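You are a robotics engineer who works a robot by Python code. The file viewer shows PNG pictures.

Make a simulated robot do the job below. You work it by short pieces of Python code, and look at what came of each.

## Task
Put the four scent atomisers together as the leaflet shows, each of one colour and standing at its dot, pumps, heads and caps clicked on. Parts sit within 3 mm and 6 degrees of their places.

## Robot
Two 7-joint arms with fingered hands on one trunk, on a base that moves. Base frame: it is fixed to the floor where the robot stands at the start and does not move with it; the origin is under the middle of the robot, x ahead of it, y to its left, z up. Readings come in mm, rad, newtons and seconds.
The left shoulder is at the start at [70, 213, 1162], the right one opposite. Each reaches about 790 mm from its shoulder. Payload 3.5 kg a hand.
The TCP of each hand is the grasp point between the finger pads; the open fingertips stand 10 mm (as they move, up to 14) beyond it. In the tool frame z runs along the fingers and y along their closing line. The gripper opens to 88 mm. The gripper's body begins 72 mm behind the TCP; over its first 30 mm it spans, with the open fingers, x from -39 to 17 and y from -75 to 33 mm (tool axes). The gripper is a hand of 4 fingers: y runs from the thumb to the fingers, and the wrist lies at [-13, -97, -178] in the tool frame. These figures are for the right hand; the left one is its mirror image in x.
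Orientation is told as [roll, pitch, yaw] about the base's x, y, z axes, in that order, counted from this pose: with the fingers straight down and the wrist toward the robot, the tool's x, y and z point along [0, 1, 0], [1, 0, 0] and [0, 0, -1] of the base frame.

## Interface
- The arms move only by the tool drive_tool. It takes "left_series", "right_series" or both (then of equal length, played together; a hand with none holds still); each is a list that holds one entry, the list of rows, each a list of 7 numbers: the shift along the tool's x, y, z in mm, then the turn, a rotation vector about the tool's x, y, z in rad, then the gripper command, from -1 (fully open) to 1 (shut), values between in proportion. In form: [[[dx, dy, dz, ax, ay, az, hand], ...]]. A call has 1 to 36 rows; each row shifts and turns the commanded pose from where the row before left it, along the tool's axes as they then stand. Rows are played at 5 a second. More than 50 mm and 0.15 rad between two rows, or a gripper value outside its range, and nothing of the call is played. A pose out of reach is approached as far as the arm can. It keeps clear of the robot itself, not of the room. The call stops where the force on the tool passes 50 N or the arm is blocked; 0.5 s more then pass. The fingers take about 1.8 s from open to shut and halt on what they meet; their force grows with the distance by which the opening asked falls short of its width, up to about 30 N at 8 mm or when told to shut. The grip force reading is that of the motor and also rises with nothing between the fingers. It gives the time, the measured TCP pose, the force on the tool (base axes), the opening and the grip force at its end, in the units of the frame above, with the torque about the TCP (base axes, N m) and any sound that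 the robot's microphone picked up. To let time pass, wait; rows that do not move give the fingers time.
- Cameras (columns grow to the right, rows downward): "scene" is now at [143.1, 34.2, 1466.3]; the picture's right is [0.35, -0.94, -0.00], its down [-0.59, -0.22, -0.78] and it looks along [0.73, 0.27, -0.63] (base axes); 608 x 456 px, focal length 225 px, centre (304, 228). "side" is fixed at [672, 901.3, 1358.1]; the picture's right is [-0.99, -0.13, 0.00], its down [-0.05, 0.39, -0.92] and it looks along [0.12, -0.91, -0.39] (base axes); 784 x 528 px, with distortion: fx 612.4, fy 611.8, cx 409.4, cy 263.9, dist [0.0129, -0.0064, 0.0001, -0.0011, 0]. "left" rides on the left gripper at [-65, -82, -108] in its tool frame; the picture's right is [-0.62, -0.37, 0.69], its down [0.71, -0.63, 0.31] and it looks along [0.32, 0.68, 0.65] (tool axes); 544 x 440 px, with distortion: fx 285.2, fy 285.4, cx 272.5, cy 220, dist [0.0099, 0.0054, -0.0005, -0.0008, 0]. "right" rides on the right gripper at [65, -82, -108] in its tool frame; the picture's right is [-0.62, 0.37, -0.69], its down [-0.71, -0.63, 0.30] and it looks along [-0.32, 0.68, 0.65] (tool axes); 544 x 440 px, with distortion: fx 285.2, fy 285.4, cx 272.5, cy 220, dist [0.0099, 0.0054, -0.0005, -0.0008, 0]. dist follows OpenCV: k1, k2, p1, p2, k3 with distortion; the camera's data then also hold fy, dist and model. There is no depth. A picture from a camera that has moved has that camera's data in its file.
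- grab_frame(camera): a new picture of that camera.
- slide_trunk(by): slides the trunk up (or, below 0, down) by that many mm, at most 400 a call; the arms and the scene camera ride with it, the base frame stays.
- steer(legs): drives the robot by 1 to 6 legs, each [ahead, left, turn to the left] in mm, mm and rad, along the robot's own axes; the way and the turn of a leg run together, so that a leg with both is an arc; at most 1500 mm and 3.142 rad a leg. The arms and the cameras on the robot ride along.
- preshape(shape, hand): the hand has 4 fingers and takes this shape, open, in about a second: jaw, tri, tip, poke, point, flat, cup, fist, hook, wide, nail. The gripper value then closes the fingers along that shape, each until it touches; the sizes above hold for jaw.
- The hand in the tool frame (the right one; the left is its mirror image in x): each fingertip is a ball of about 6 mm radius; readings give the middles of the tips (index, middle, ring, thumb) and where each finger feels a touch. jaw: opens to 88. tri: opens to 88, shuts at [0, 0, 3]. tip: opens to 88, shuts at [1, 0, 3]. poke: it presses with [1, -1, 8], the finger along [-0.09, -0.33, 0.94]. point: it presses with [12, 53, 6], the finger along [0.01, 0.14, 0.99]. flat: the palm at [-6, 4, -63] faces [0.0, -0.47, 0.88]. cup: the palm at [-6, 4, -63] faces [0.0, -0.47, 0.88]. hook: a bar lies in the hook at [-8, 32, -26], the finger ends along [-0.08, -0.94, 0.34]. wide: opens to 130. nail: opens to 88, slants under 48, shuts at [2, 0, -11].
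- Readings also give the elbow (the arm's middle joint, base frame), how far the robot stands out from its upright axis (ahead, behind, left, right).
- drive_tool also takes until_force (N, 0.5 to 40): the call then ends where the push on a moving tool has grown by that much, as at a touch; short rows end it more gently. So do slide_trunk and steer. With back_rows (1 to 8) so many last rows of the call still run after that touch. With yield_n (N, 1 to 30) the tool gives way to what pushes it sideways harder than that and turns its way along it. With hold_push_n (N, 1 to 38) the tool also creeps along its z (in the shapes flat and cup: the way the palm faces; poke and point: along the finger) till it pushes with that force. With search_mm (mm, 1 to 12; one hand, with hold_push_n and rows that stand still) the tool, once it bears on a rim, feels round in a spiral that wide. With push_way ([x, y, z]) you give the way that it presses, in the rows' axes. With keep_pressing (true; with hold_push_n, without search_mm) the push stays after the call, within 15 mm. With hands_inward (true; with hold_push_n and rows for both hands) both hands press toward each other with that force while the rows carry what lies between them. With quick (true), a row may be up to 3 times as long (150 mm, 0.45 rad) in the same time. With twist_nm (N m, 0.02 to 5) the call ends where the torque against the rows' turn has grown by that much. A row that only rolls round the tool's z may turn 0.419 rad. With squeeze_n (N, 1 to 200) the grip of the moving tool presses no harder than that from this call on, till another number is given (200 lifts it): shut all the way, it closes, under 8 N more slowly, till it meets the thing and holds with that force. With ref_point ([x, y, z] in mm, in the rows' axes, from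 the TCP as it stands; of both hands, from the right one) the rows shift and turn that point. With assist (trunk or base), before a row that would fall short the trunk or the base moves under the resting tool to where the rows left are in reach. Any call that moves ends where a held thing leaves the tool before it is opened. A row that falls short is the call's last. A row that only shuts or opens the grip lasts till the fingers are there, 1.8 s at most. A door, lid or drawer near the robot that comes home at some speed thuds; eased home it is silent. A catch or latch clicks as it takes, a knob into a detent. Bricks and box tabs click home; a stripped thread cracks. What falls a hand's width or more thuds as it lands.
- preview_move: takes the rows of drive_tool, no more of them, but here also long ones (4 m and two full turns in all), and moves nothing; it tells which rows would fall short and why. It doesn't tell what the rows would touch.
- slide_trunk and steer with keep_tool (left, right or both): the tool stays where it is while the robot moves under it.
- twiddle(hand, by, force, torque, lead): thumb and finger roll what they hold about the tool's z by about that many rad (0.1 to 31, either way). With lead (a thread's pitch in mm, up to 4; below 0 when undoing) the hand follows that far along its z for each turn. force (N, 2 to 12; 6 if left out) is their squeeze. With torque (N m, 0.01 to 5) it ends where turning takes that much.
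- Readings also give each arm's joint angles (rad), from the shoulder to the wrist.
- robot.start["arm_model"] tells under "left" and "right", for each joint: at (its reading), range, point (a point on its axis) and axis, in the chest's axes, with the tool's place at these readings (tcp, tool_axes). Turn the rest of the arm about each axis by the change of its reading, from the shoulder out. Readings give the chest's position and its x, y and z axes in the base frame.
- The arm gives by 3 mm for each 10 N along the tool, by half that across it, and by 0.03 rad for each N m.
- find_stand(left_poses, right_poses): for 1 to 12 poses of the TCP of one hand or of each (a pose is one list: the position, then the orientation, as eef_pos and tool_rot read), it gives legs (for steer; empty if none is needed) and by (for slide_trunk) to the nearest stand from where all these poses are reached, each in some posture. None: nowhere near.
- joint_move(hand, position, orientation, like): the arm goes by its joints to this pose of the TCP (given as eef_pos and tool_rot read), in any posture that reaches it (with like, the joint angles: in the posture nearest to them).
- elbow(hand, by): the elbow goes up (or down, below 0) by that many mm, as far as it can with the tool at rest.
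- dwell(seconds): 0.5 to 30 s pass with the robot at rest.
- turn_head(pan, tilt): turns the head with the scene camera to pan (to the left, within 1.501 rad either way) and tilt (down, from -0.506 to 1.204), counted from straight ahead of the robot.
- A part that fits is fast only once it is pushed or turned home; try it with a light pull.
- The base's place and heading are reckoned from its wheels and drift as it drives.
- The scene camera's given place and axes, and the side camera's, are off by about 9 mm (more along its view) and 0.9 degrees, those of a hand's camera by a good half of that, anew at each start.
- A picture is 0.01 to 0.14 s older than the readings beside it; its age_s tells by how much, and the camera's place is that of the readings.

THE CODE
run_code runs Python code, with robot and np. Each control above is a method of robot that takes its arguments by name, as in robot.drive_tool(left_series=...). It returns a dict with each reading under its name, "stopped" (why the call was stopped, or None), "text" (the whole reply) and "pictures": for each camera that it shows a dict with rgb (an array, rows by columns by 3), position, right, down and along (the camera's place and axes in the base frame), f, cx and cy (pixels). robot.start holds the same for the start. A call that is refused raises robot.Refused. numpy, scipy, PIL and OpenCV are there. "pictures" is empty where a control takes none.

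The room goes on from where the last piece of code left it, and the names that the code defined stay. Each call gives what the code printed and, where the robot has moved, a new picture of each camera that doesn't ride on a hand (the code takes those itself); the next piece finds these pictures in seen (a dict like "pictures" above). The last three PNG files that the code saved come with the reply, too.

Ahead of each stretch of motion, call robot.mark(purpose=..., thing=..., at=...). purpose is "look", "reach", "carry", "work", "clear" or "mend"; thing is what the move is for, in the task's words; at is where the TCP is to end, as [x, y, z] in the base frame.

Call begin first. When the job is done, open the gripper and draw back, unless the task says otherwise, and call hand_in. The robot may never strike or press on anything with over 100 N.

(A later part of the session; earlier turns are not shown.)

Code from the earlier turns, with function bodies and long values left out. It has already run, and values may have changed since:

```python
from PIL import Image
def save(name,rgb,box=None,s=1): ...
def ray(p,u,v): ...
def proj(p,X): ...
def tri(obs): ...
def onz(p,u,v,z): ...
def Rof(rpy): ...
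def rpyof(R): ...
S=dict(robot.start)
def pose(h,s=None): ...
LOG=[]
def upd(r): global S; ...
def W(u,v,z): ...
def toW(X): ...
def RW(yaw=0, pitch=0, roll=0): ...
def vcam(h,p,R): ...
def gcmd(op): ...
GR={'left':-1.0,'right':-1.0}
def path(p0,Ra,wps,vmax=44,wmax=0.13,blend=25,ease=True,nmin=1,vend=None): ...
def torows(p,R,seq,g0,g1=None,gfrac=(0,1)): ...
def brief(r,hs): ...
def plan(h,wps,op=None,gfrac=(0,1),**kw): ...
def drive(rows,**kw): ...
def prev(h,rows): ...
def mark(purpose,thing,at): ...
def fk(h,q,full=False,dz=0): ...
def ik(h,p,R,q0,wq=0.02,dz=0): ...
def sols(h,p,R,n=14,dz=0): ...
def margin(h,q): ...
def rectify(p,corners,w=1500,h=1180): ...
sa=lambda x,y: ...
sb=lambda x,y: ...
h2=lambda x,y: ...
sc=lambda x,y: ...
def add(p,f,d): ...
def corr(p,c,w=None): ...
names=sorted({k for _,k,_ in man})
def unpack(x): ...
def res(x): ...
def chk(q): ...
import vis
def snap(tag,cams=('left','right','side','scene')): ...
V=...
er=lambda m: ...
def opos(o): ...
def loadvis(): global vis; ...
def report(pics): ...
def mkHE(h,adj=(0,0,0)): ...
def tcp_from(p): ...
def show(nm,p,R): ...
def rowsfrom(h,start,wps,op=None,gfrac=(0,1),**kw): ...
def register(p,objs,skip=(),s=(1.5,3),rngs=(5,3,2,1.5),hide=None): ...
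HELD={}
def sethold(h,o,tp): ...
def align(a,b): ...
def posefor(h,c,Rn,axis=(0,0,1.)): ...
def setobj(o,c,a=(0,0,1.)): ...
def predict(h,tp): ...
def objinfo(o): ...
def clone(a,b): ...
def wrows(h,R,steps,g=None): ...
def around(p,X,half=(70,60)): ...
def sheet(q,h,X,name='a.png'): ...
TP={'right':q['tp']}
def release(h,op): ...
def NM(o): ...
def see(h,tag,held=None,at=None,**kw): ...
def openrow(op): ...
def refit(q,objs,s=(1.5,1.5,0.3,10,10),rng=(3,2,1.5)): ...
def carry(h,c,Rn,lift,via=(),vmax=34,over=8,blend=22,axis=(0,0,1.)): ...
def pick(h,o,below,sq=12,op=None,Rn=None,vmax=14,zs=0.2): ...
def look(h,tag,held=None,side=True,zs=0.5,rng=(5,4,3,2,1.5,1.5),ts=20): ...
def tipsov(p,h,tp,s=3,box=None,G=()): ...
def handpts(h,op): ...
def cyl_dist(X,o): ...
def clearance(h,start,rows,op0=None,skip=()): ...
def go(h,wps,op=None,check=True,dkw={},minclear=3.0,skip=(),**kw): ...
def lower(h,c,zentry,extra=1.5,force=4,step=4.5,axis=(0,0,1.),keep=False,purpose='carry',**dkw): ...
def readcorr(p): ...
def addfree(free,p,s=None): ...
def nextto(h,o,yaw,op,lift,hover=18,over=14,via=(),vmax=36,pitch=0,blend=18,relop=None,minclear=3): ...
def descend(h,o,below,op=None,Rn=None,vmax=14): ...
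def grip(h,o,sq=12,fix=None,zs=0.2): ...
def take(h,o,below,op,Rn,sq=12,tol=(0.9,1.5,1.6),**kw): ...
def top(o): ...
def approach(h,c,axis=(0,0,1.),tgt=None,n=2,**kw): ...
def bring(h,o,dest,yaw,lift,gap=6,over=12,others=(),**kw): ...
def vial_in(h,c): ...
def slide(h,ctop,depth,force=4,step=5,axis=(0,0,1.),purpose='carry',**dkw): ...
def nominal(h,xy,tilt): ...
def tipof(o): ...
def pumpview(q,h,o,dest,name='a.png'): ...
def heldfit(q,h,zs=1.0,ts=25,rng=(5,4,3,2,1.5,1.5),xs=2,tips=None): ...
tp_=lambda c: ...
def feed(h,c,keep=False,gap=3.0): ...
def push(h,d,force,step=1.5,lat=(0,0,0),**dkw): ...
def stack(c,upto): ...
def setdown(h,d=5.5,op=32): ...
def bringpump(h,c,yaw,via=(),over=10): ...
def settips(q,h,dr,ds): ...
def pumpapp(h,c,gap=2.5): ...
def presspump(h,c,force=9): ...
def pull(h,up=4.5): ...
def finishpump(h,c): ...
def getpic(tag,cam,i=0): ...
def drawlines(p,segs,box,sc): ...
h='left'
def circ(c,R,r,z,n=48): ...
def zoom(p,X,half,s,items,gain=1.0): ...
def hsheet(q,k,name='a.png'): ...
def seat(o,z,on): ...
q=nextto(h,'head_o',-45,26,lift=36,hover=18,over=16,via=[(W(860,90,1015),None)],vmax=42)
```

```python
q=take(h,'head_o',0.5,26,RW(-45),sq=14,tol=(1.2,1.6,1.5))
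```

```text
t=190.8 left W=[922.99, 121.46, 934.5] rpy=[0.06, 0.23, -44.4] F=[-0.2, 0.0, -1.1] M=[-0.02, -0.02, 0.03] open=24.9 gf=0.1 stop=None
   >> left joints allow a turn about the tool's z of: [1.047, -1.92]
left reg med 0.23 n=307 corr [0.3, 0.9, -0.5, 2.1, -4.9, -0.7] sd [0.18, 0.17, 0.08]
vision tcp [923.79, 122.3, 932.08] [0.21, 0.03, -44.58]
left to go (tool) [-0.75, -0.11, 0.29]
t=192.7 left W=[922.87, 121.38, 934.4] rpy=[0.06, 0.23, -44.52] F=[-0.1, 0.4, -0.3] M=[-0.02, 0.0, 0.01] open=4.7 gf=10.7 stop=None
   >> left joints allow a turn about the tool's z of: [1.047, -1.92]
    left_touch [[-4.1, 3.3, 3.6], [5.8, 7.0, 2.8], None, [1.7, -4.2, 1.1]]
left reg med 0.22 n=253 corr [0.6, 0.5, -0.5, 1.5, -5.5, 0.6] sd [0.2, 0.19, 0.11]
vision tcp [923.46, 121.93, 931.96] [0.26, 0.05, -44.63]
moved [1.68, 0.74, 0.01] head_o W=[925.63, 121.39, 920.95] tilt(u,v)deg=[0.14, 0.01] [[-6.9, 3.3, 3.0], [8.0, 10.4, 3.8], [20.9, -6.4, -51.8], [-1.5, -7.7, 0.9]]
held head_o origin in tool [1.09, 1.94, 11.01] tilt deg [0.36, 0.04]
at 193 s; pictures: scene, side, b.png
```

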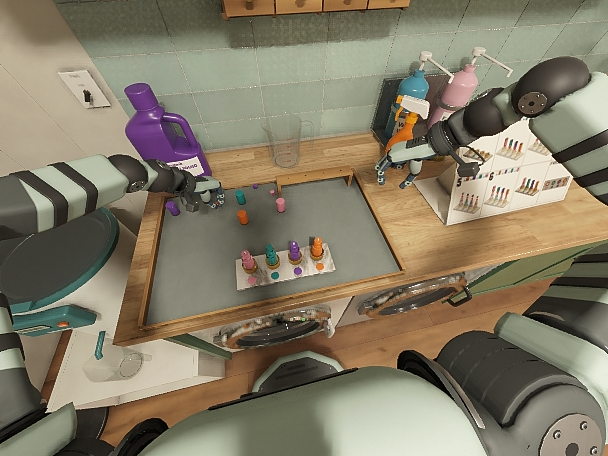

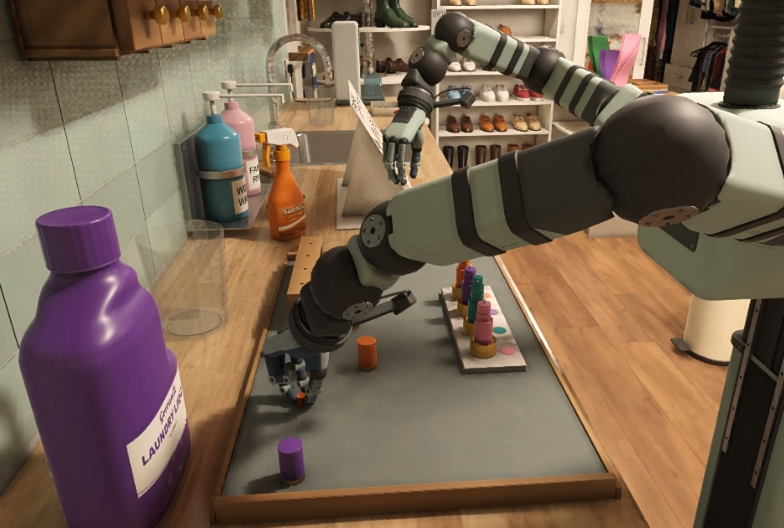

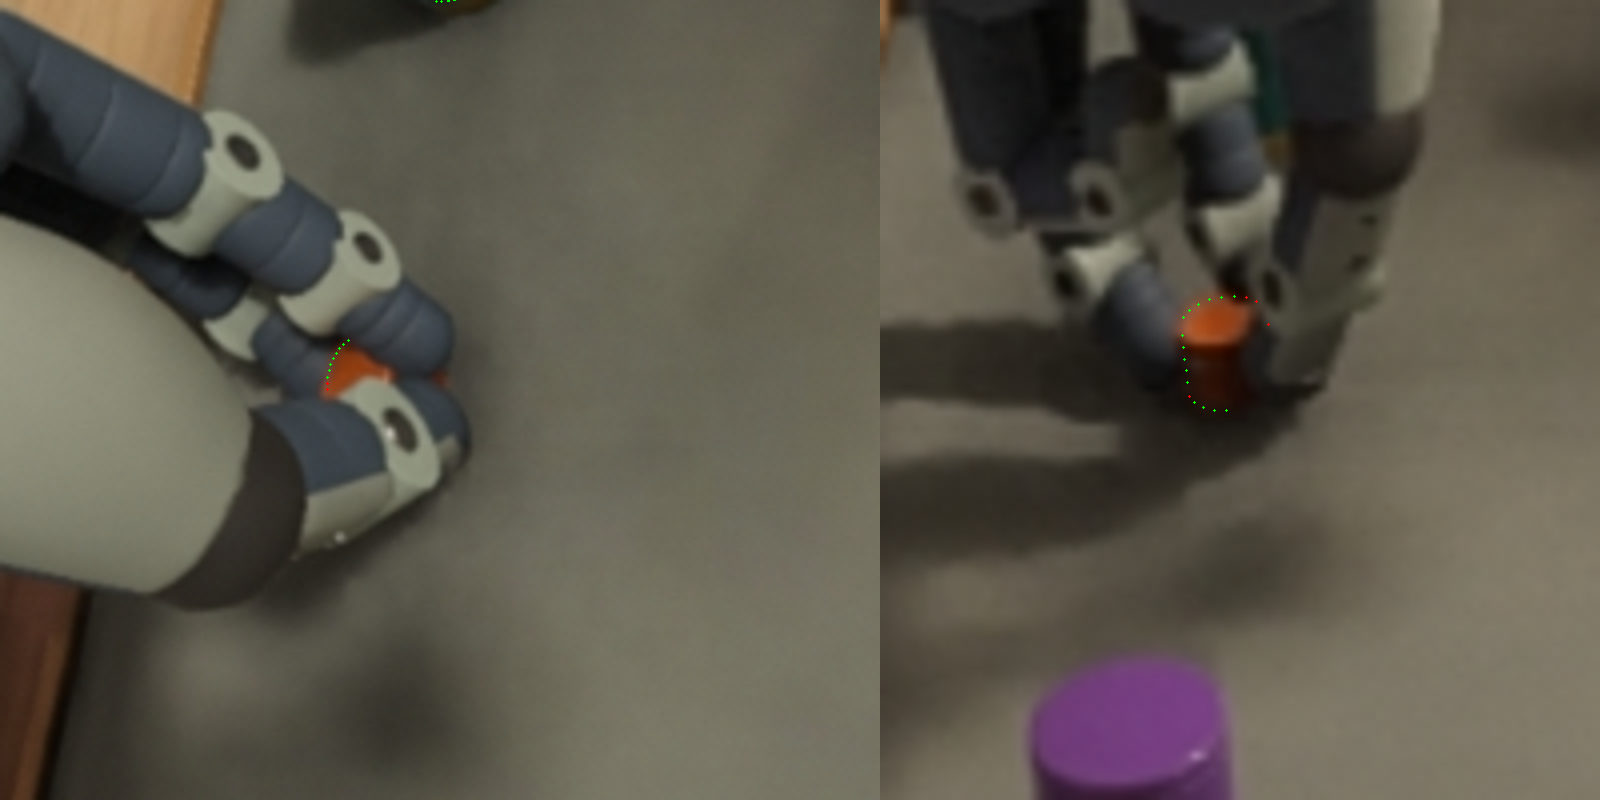

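```python
HELD[h]['c'][:2]=[0.9,1.0]
q=bring(h,'head_o','pump_o',-45,lift=70,gap=12,over=22,via=[(W(780,-50,1046),None)])
hsheet(q,'o','b.png')
```

```text
clear [(7.2, 'pump_o', 13), (16.3, 'vial_o', 13), (26.4, 'cap_t', 1), (34.5, 'sleeve_o', 13)]
t=195.8 left W=[691.68, -125.78, 1027.5] rpy=[0.11, 0.34, -45.03] F=[-0.3, 0.7, 0.3] M=[0.01, 0.02, -0.04] open=4.2 gf=14.3 stop=None
   >> left joints allow a turn about the tool's z of: [2.269, -0.698]
    left_touch [[-4.1, 2.6, 2.7], [6.8, 8.1, 3.3], None, [1.0, -2.6, 2.9]]
target     [693.05, -124.14, 1025.8] [0.36, -0.04, -45.0]
left reg med 0.15 n=441 corr [0.2, 3.0, 0.1, -1.0, -1.9, 0.9] sd [0.19, 0.18, 0.16]
vision tcp [693.17, -124.23, 1026.0] [0.27, 0.23, -45.08]
pred head_o W=[694.52, -124.24, 1014.99] tilt(u,v)deg=[0.26, -0.12]
fit  head_o W=[695.21, -126.19, 1015.52] tilt(u,v)deg=[0.22, -0.31] med 0.24 [8, 19] sd [0.32, 0.62, 0.29, 19.69, 19.78]
off target [0.76, -2.02, 0.72]
refit pump_o W=[694.34, -124.31, 991.5] tilt(u,v)deg=[-0.0, -0.02] [23, 10]
fit  head_o W=[695.21, -126.2, 1015.53] tilt(u,v)deg=[0.23, -0.32] med 0.25 [8, 19] sd [0.32, 0.62, 0.29, 19.69, 19.78]
off [0.88, -1.89, 12.74]
at 196 s; pictures: scene, side, a.png, b.png
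```

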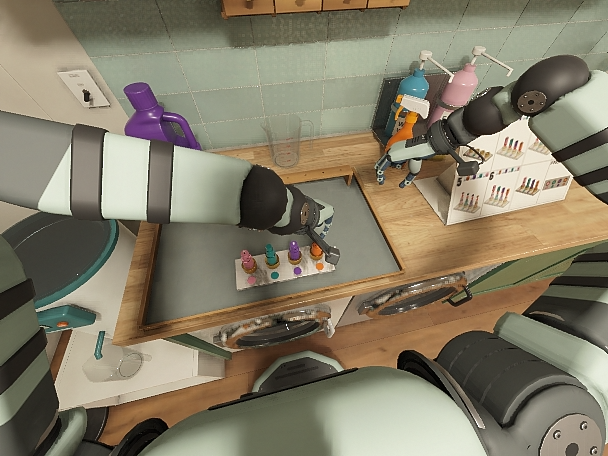

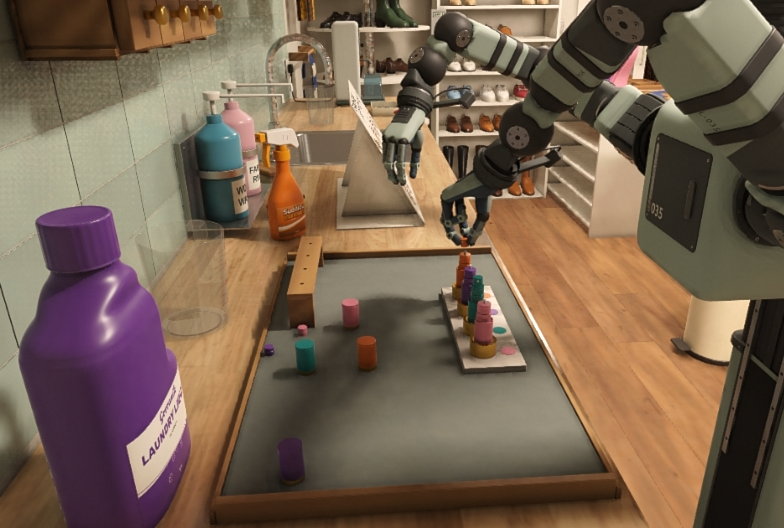

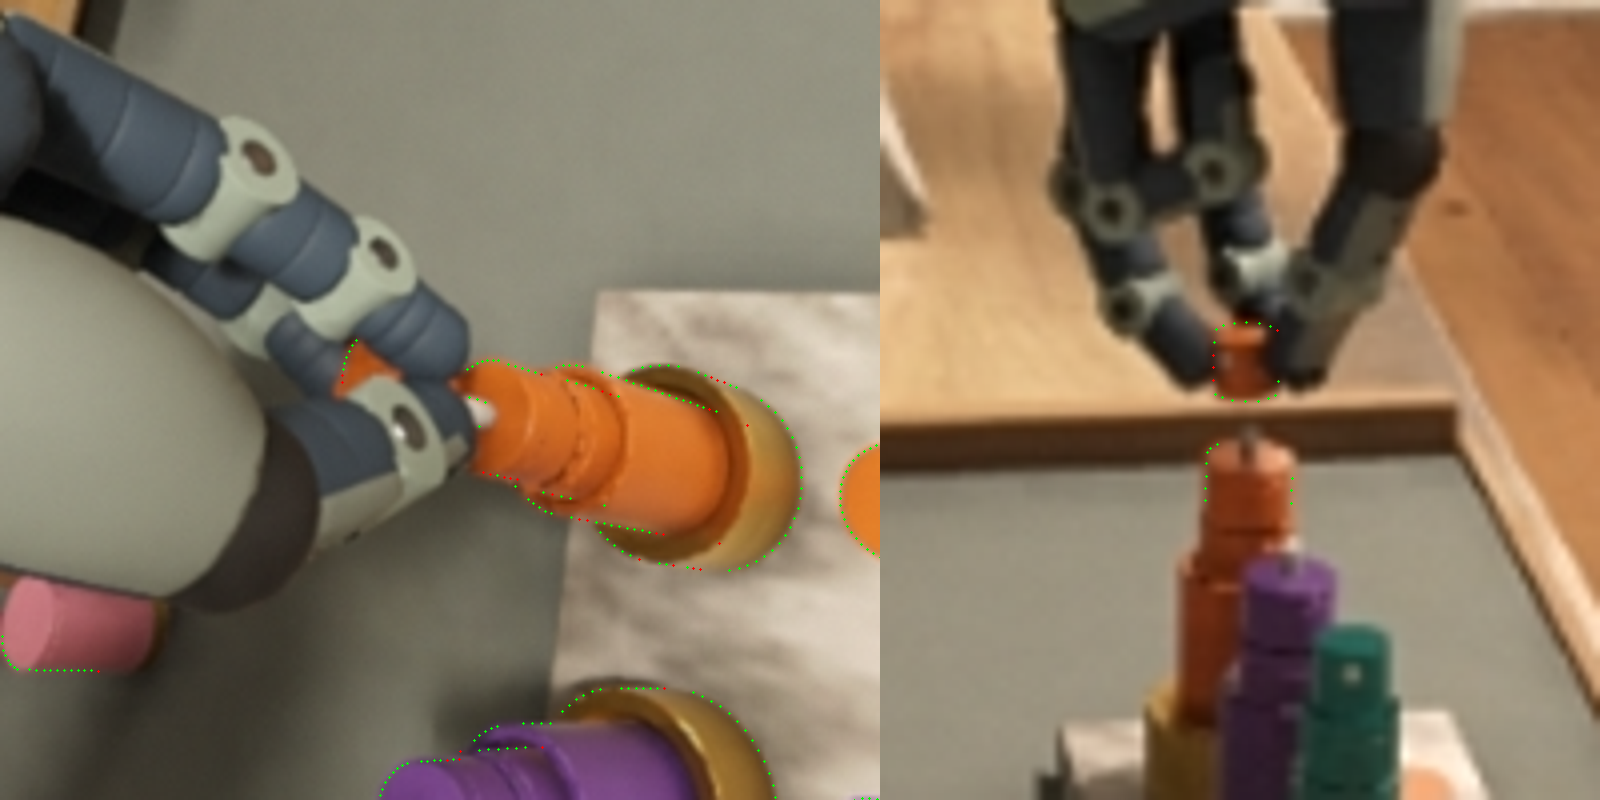

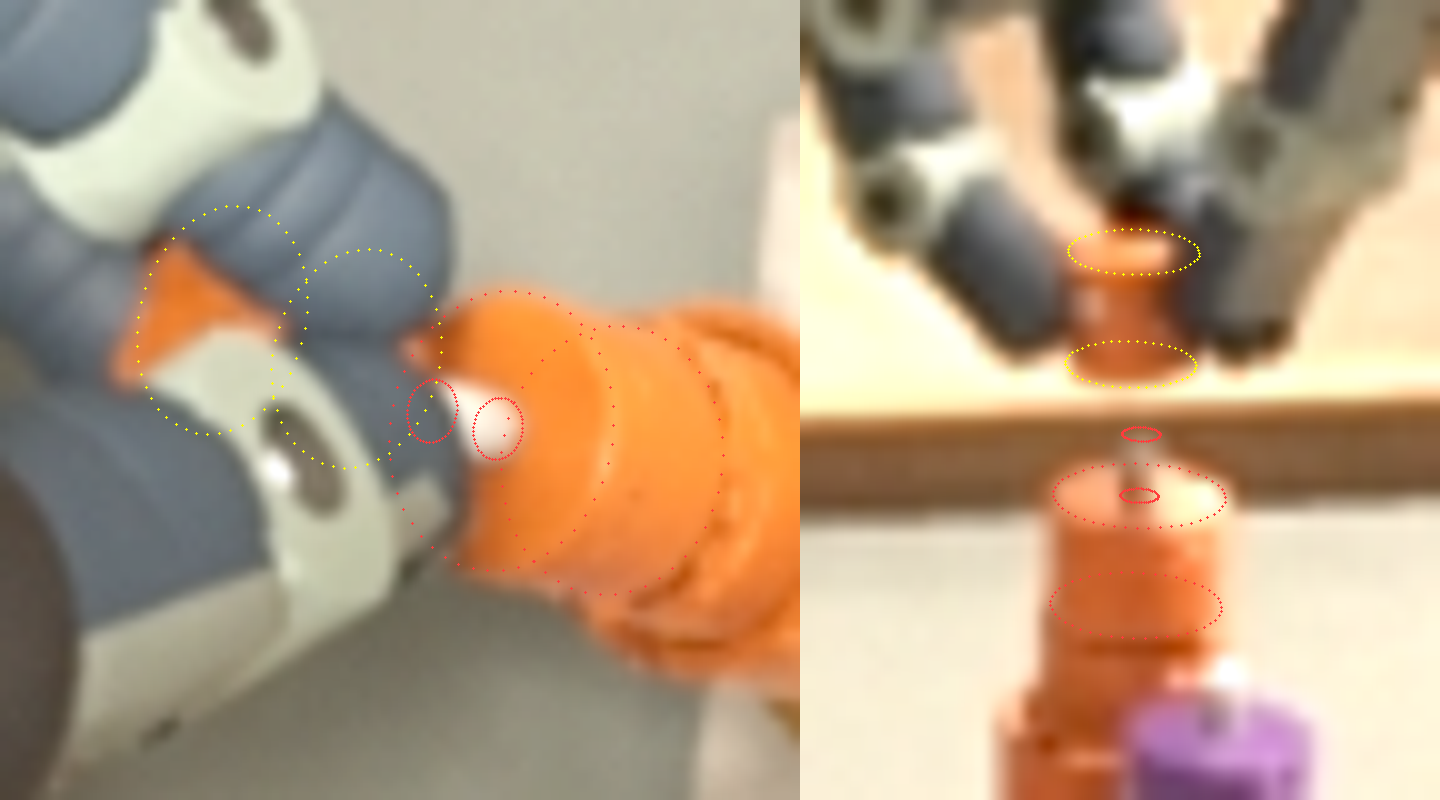

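```python
r=robot.grab_frame(camera='right');print(r['text'][:600])
q2=snap('hov_ho_r',('right',));p=q2['right']
G_=register(p,names,['head_o'])
Y=(255,255,0);C=(255,60,60);k='o';H_,P_='head_'+k,'pump_'+k
it=[(H_,V['he_r'],0,Y),(H_,V['he_r'],V['he_h'],Y),(P_,V['pu_r'],V['pu_h'],C),(P_,V['pu_r'],0,C),(P_,1.8,V['pu_h'],C),(P_,1.8,V['pu_H'],C)]
vis.overlay(p,V,G_,None,2).save('a.png')
zoom(p,top(P_)+[0,0,10],(30,30),14,it,1.2).save('b.png')
zoom(q['left'],top(P_)+[0,0,19],(25,22),18,[],1.0).save('c.png')
```

```text
taken
right reg med 0.13 n=360 corr [0.6, -0.3, 0.7, -0.9, -0.1, 0.7] sd [0.36, 0.32, 0.23]
at 196 s; pictures: a.png, b.png, c.png
```

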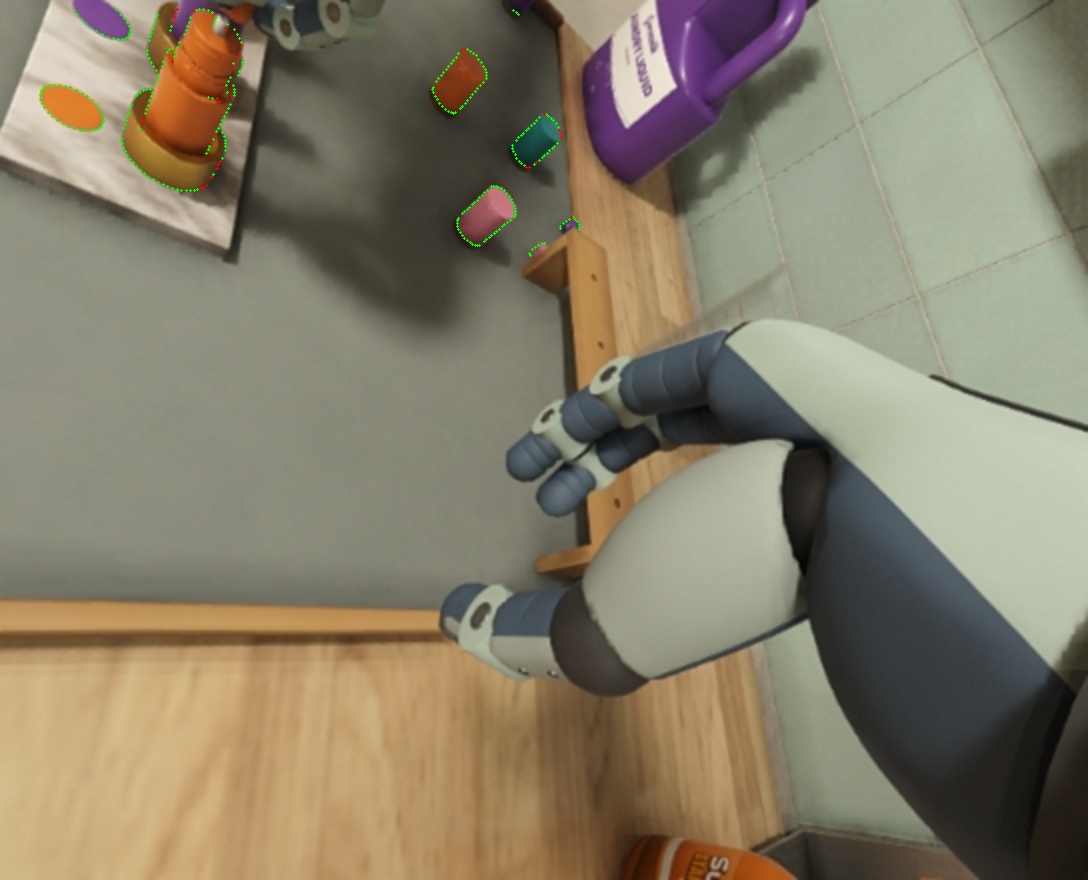

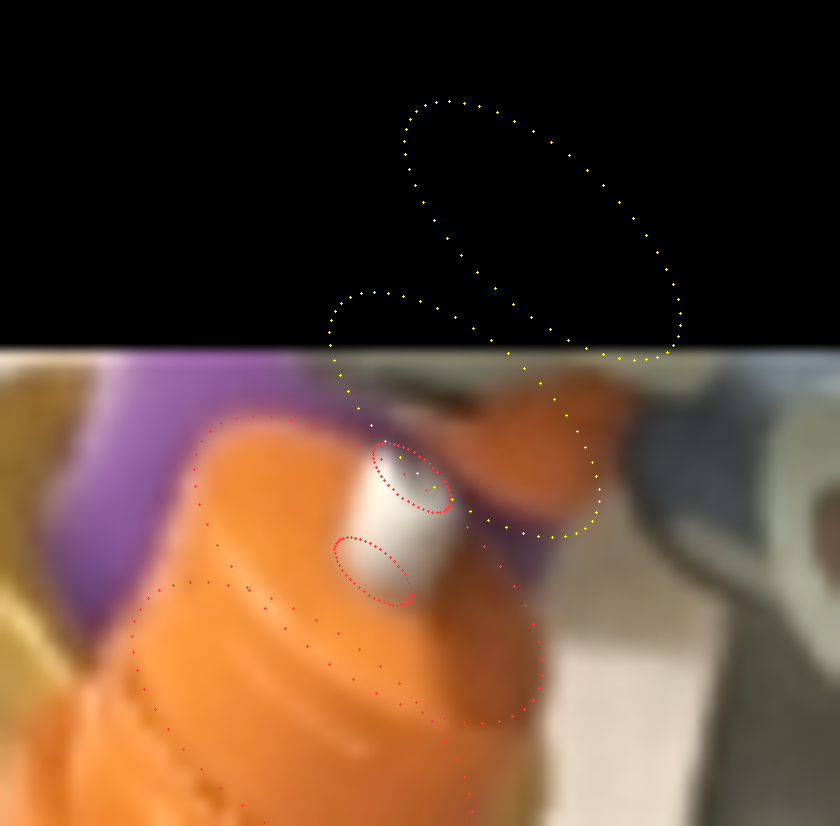

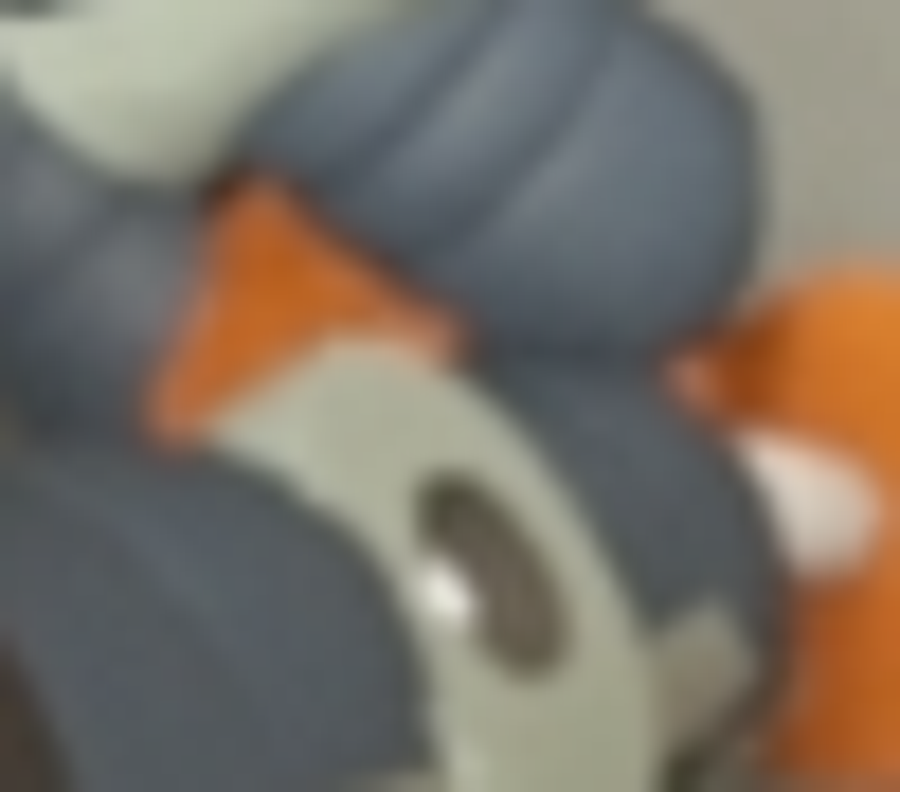

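```python
q['right']=p
setobj('head_o',W(695.8,-124.6,1015.4))
fr={('head_o',i):(V[('head_o',i)],(2,2,0.4,15,15)[i]) for i in range(5)}
G2,sd,med=vis.fit(V,[(q['right'],['head_o'],names),(q['side'],['head_o'],names)],fr,rngs=(2,1.5,1.5))
print(objinfo('head_o'),med,[sum(len(g['ph']) for g in G2 if g['p'] is q[c]) for c in('right','side')],[round(float(sd[('head_o',i)]),2) for i in range(5)])
zoom(p,top(P_)+[0,0,10],(30,30),14,it,1.2).save('b.png');hsheet(q,'o')
print('off',np.round(toW(opos('head_o')-top('pump_o')),2).tolist())
```

```text
head_o W=[694.97, -124.98, 1015.78] tilt(u,v)deg=[-0.05, -0.04] 0.2367237555207134 [9, 19] [0.21, 0.42, 0.22, 14.86, 14.82]
off [0.64, -0.67, 12.98]
at 196 s; pictures: b.png, a.png
```

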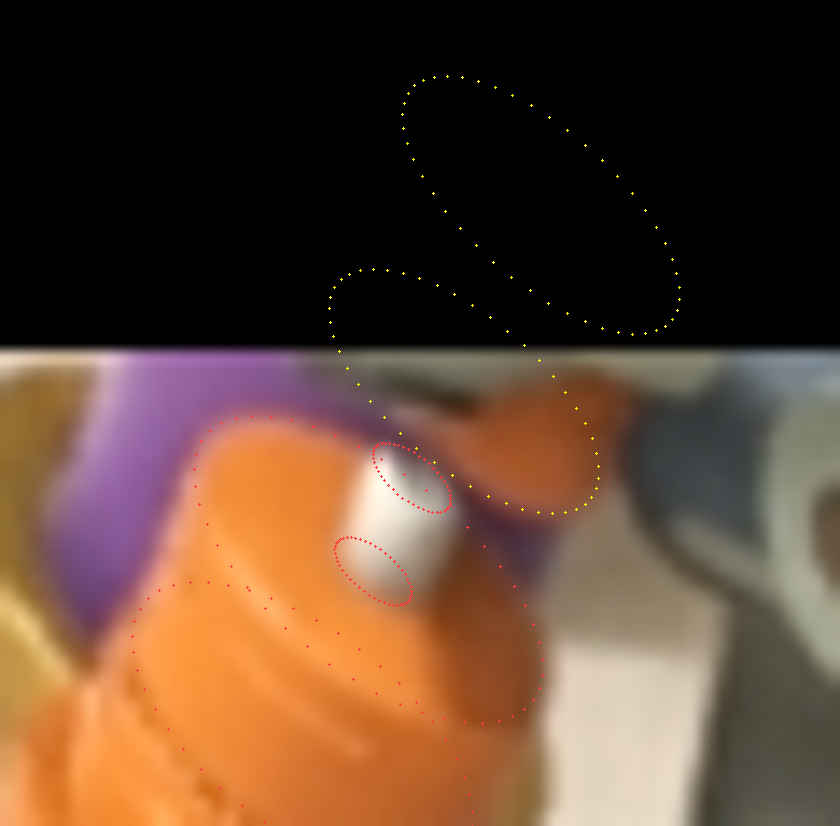

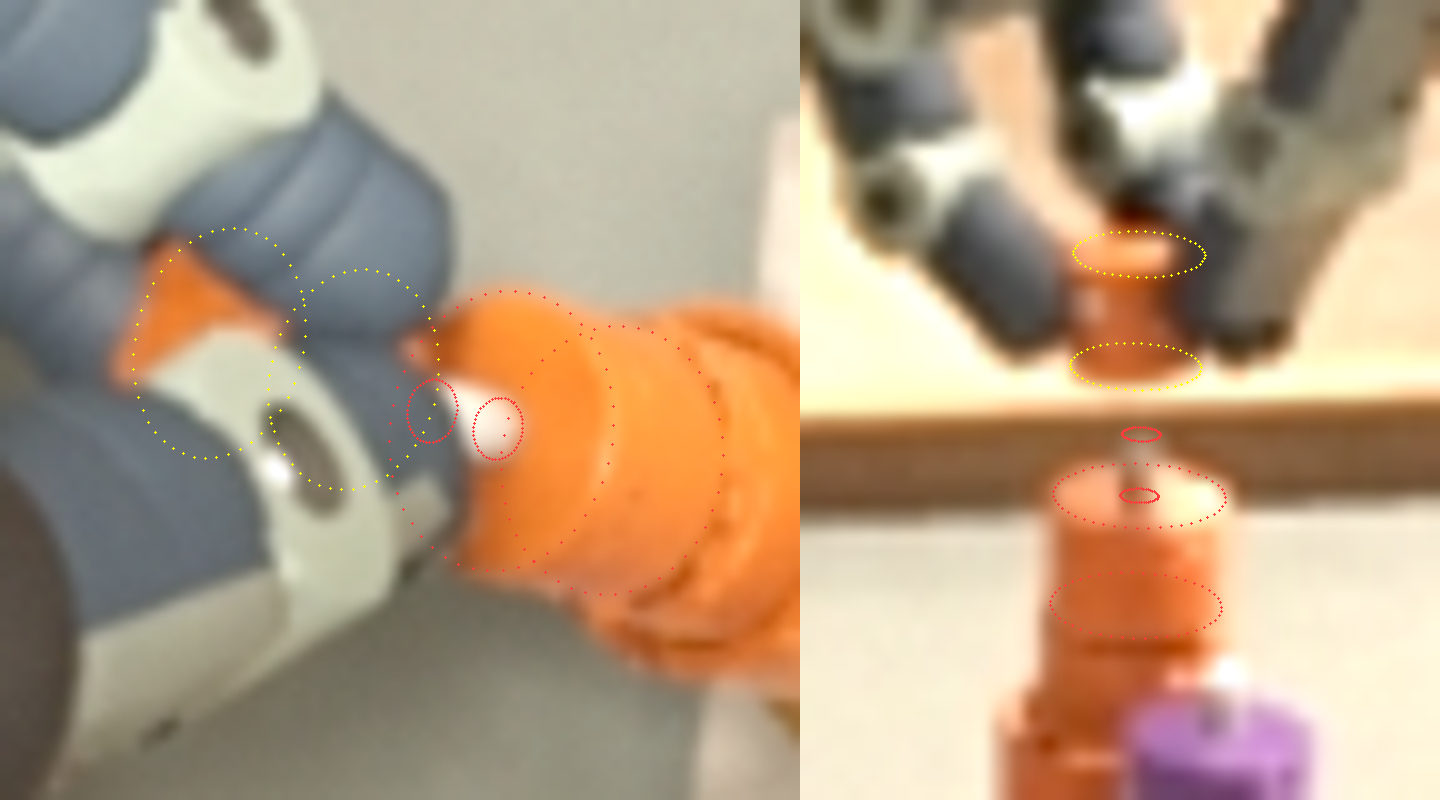

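```python
def Wd(u,v,z): return np.array(W(u,v,z))-np.array(W(0,0,0))
a_=Wd(np.radians(1.5),0,1);setobj('head_o',W(695.15,-124.85,1015.7),a_/np.linalg.norm(a_))
def appr3(h,k,dz,cams=('right','side'),zs=0.3):
    o_='head_'+k;c=top('pump_'+k)+[0,0,dz]
    sethold(h,o_,TP[h]);t1,Rt=posefor(h,c,TP[h][1]);mark('carry',NM(o_),t1);p0=TP[h][0]
    a=t1.copy();a[2]=(p0[2]+t1[2])/2
    drive({h:torows(*TP[h],[(a,Rt),(t1,Rt)],GR[h])});TP[h]=(t1,Rt)
    return look3(h,k,cams,zs)
def look3(h,k,cams=('right','side'),zs=0.3):
    o_='head_'+k
    q=snap('l3_'+o_,('left','side','right'));predict(h,pose(h))
    q['G']=register(q['left'],names,[o_]);q['tp']=TP[h]=tcp_from(q['left']);show('vision tcp',*TP[h])
    q['G']+=register(q['right'],names,[o_]);predict(h,TP[h]);print('pred',objinfo(o_))
    fr={(o_,i):(V[(o_,i)],(1,1,zs,10,10)[i]) for i in range(5)}
    G2,sd,med=vis.fit(V,[(q[c],[o_],names) for c in cams],fr,rngs=(2,1.5,1.5))
    print('fit ',objinfo(o_),round(med,2),[sum(len(g['ph']) for g in G2 if g['p'] is q[c]) for c in cams],[round(float(sd[(o_,i)]),2) for i in range(3)])
    print('off',np.round(toW(opos(o_)-top('pump_'+k)),2).tolist())
    H_,P_=o_,'pump_'+k
    it=[(H_,V['he_r'],0,Y),(H_,V['he_r'],V['he_h'],Y),(P_,V['pu_r'],V['pu_h'],C),(P_,V['pu_r'],0,C),(P_,1.8,V['pu_h'],C),(P_,1.8,V['pu_H'],C)]
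    zoom(q['right'],top(P_)+[0,0,6],(25,25),14,it,1.2).save('b.png');hsheet(q,k)
    return q
q=appr3(h,'o',7.8)
```

```text
held head_o origin in tool [0.94, 1.86, 10.32] tilt deg [1.33, 0.82]
t=196.7 left W=[691.23, -125.06, 1023.3] rpy=[0.97, -0.97, -45.09] F=[0.1, -1.4, 0.5] M=[0.0, 0.02, 0.01] open=4.7 gf=13.8 stop=None
   >> left joints allow a turn about the tool's z of: [2.269, -0.524]
    left_touch [[-3.7, 2.5, 4.0], [5.5, 9.2, 4.1], None, [2.1, -3.1, 1.9]]
left reg med 0.15 n=440 corr [0.7, 2.0, -2.7, -0.4, -5.1, 0.6] sd [0.19, 0.17, 0.15]
vision tcp [692.2, -123.96, 1021.92] [1.13, -0.98, -45.11]
right reg med 0.15 n=359 corr [0.4, -0.3, -0.1, -0.7, -0.2, 0.7] sd [0.38, 0.32, 0.24]
pred head_o W=[694.45, -124.6, 1011.65] tilt(u,v)deg=[0.03, 0.26]
fit  head_o W=[694.17, -124.53, 1011.86] tilt(u,v)deg=[0.03, 0.27] 0.47 [10, 14] [0.33, 0.51, 0.23]
off [-0.17, -0.22, 9.07]
at 197 s; pictures: scene, side, b.png, a.png
```

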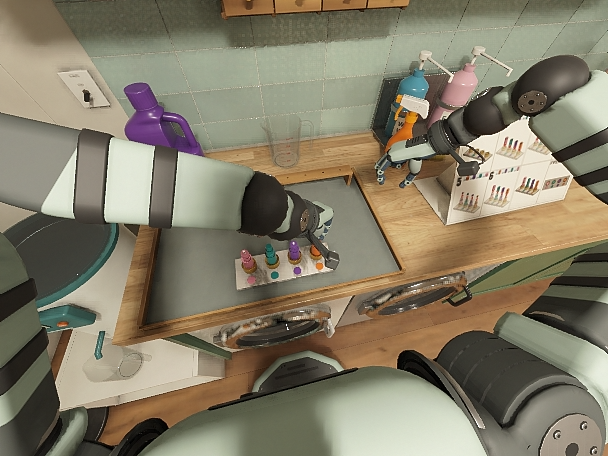

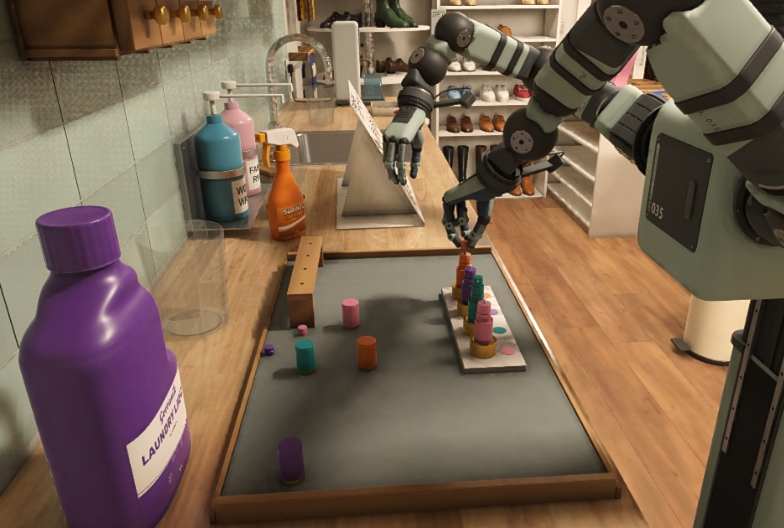

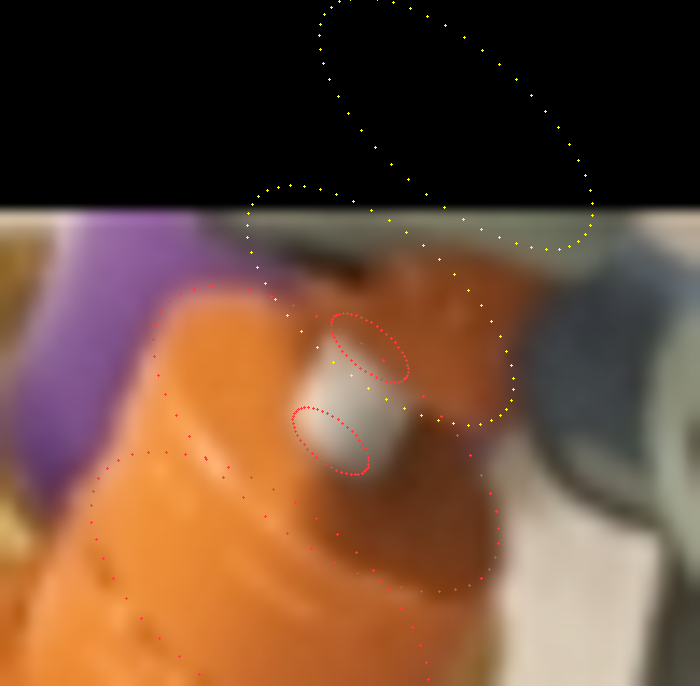

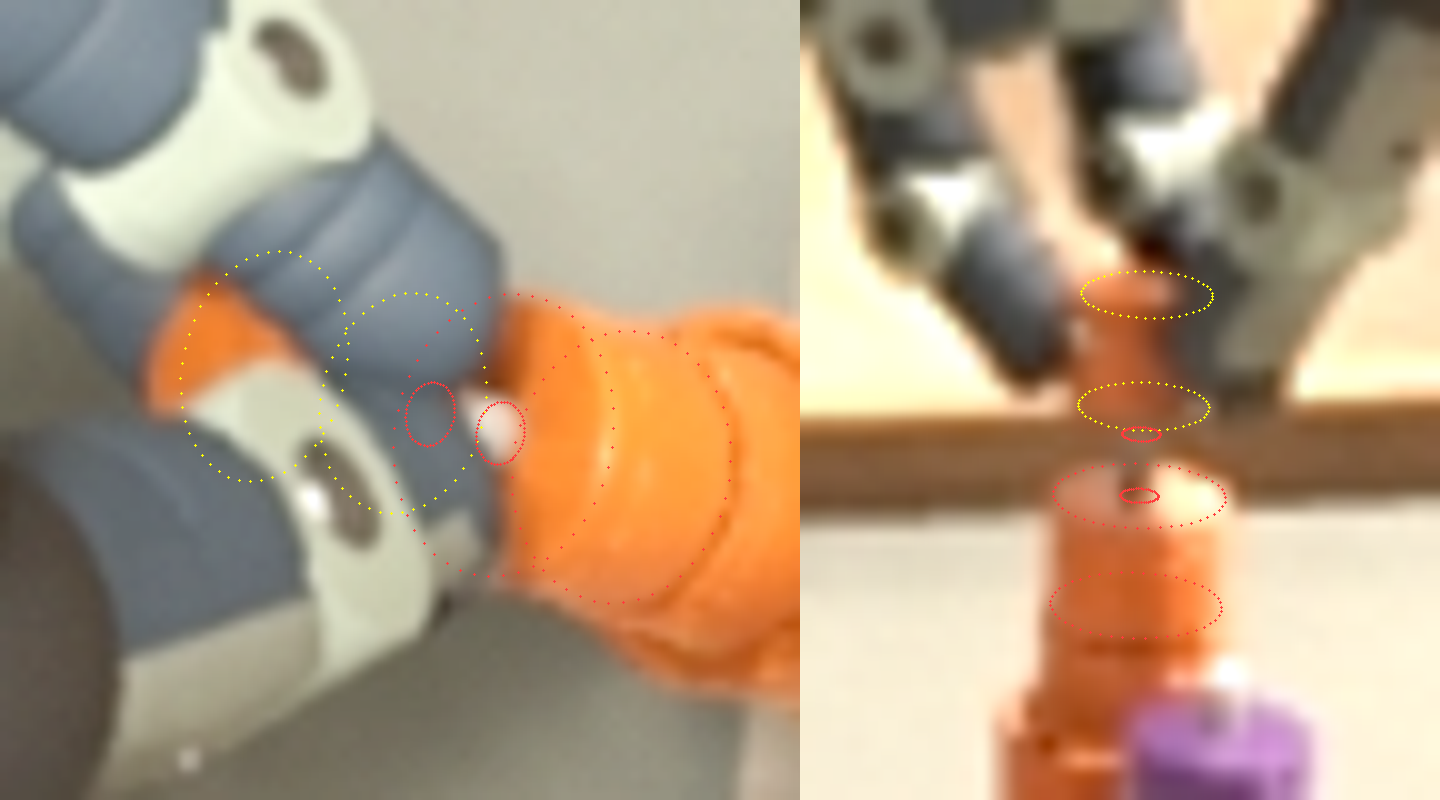

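```python
ps=[p for p in LOG if p['cam']=='left' and p['tag'] in('grip_head_o','hov_head_o','l3_head_o','hov_head_t','app_head_t')]
for p in ps: print(p['id'],p['tag'],p['S']['left_fingertips'],p['S'].get('left_touch'),p['S']['left_opening'])
ps=ps[-3:]
im=Image.new('RGB',(1560,640))
for i,p in enumerate(ps):
    c=Image.fromarray(np.asarray(p['rgb'])).crop((236,215,288,279)).resize((520,640),Image.BICUBIC);im.paste(c,(520*i,0))
im.save('a.png')
ps=[p for p in LOG if p['cam']=='side' and p['tag'] in('hov_head_o','l3_head_o')][-2:]
im=Image.new('RGB',(1440,900))
for i,p in enumerate(ps):
    c=Image.fromarray(np.asarray(p['rgb'])).crop((452,230,476,260)).resize((720,900),Image.LANCZOS);im.paste(c,(720*i,0))
im.save('b.png')
```

```text
pic173 hov_head_t [[-7.2, 19.9, 3.5], [8.1, 21.2, 3.0], [21.2, -6.3, -47.3], [-0.1, -22.3, 1.5]] None 31.4
pic185 hov_head_t [[-8.4, 8.5, 4.2], [6.4, 7.9, 2.6], [21.6, -4.0, -55.2], [-1.3, -9.6, 3.0]] [[-6.6, 5.0, 3.7], [3.7, 5.7, 4.9], None, [-0.4, -5.2, 3.9]] 3.1
pic187 app_head_t [[-8.4, 8.5, 4.2], [6.4, 7.9, 2.6], [21.6, -4.0, -55.2], [-1.3, -9.6, 3.0]] [[-5.9, 4.5, 4.3], [2.9, 5.6, 4.7], None, [-1.3, -5.3, 2.8]] 3.1
pic193 hov_head_o [[-6.4, 19.2, 4.4], [6.9, 18.2, 3.2], [21.7, -5.6, -47.0], [-0.6, -20.0, 3.5]] [[-4.7, 4.7, 3.6], [4.1, 6.4, 4.6], None, [0.6, -4.4, 3.0]] 24.9
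pic197 grip_head_o [[-6.9, 3.3, 3.0], [8.0, 10.4, 3.8], [20.9, -6.4, -51.8], [-1.5, -7.7, 0.9]] [[-4.1, 3.3, 3.6], [5.8, 7.0, 2.8], None, [1.7, -4.2, 1.1]] 4.7
pic199 hov_head_o [[-7.4, 1.3, 3.2], [8.0, 10.4, 3.8], [21.0, -4.5, -54.5], [0.6, -6.9, 0.1]] [[-4.1, 2.6, 2.7], [6.8, 8.1, 3.3], None, [1.0, -2.6, 2.9]] 4.2
pic202 l3_head_o [[-5.0, 0.9, 1.8], [5.9, 11.9, 4.4], [21.0, -4.5, -54.5], [2.8, -7.1, 1.5]] [[-3.7, 2.5, 4.0], [5.5, 9.2, 4.1], None, [2.1, -3.1, 1.9]] 4.7
at 197 s; pictures: a.png, b.png
```

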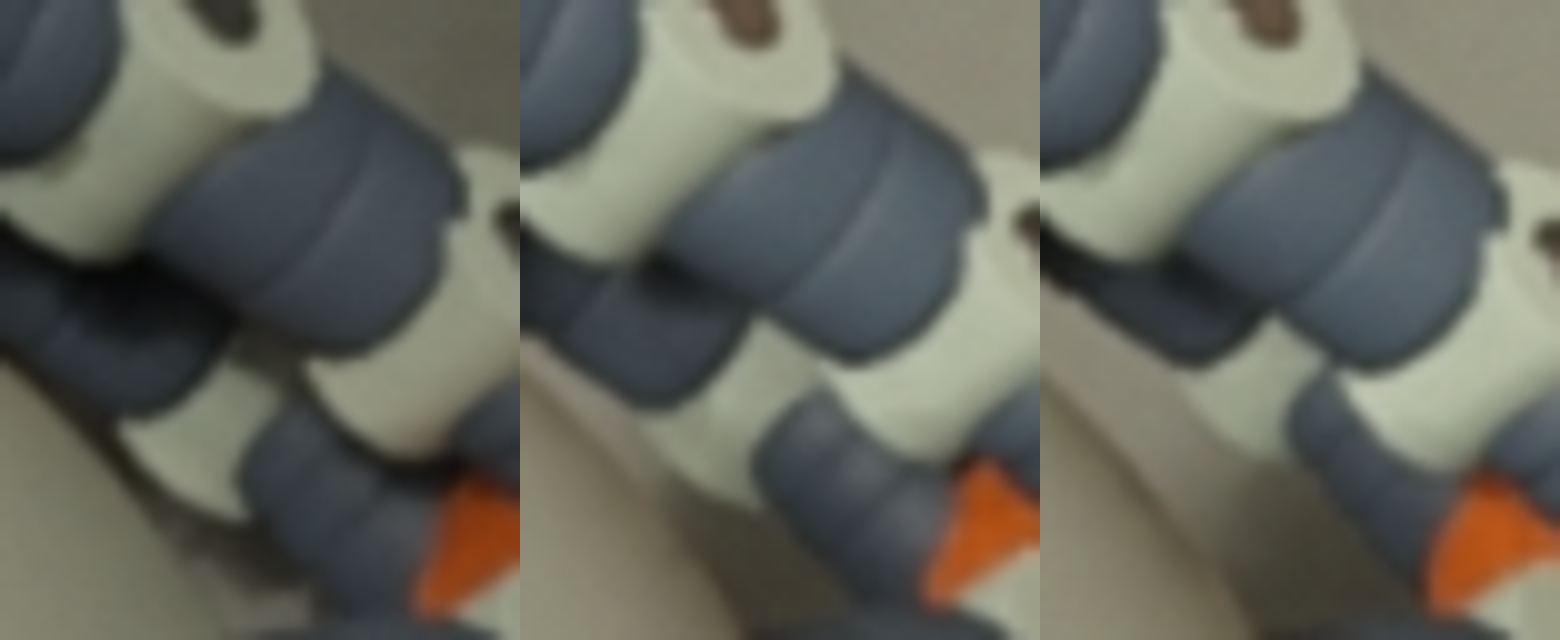

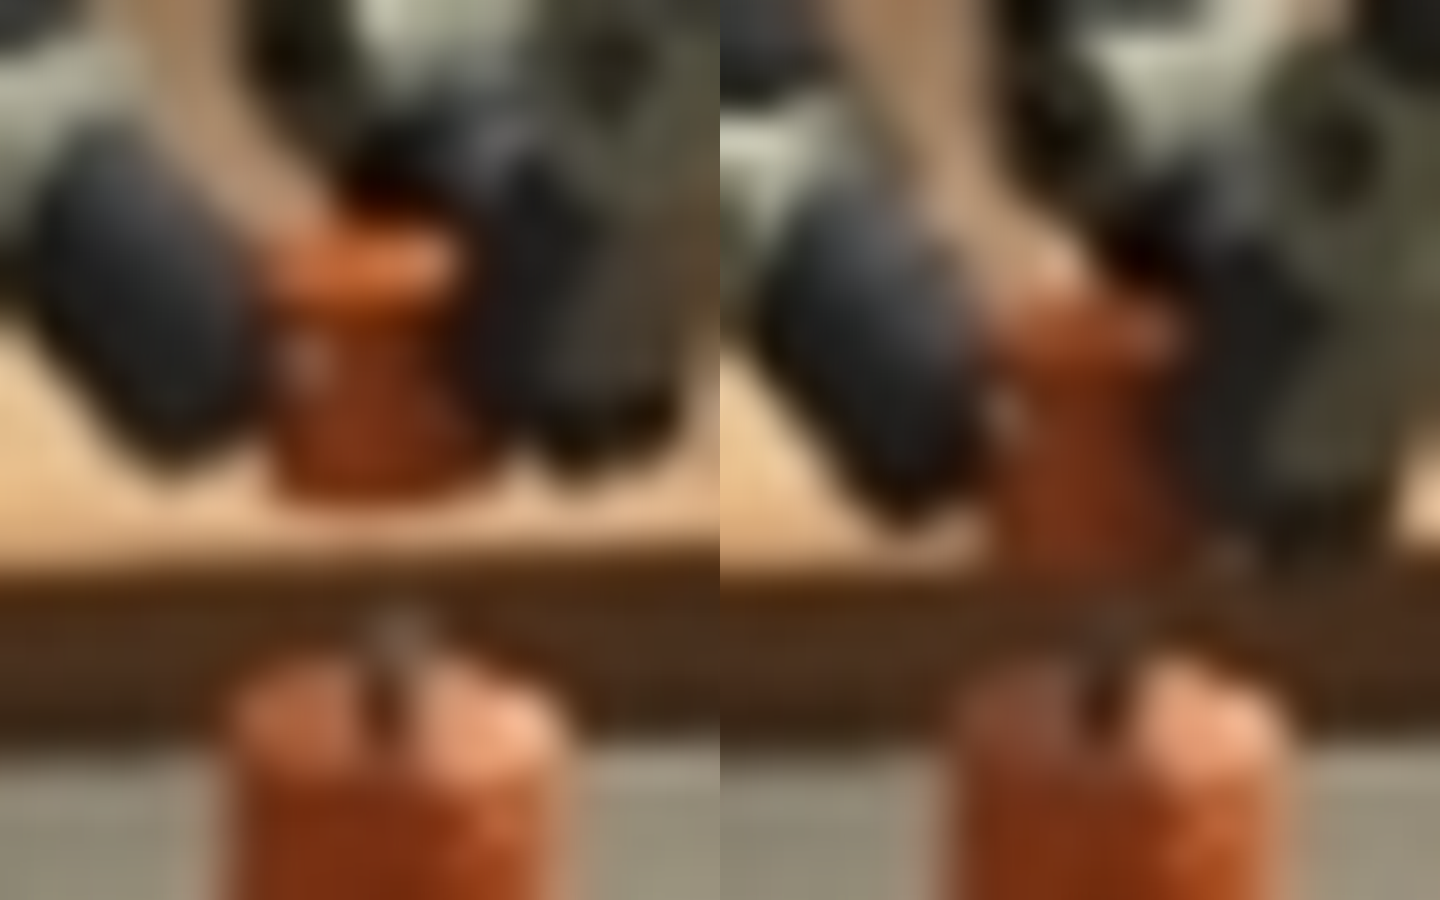

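```python
mark('work',NM('head_o'),TP[h][0]-[0,0,9])
r=push(h,6.2,2.5,step=1.6,lat=Wd(-0.75,0,0))
q=look3(h,'o',zs=0.8);print(S['left_fingertips'])
```

```text
t=198.3 left W=[690.74, -124.03, 1019.9] rpy=[0.97, -0.86, -45.09] F=[-0.2, 0.1, 0.0] M=[-0.04, 0.01, -0.02] open=5.5 gf=13.9 stop=stopped in row 5 (left hand): the force on the tool changed by as much as was asked; the commanded pose now lies on the row's line, as far along as the tool got
   >> left joints allow a turn about the tool's z of: [2.269, -0.524] | stopped in row 5 (left hand): the force on the tool changed by as much as was asked; the commanded pose now lies on the row's line, as far along as the tool got
    left_touch [[-6.8, 5.2, 2.2], [4.7, 3.8, 4.7], None, [-6.7, -1.0, 0.7]]
left reg med 0.17 n=444 corr [0.0, 3.1, -0.7, 0.3, -2.2, -0.7] sd [0.18, 0.18, 0.15]
vision tcp [691.78, -122.88, 1017.34] [1.12, -1.0, -45.13]
right reg med 0.14 n=332 corr [0.7, -0.1, 0.4, -0.1, -1.1, 0.9] sd [0.42, 0.34, 0.26]
pred head_o W=[694.03, -123.52, 1007.08] tilt(u,v)deg=[0.02, 0.28]
fit  head_o W=[693.75, -123.3, 1007.09] tilt(u,v)deg=[0.01, 0.29] 0.3 [1, 7] [0.78, 0.89, 0.56]
off [-0.58, 1.01, 4.29]
[[-7.9, 5.1, 3.3], [8.5, 6.1, 0.7], [21.0, -4.5, -54.5], [-8.6, -4.6, 0.3]]
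at 199 s; pictures: scene, side, b.png, a.png
```

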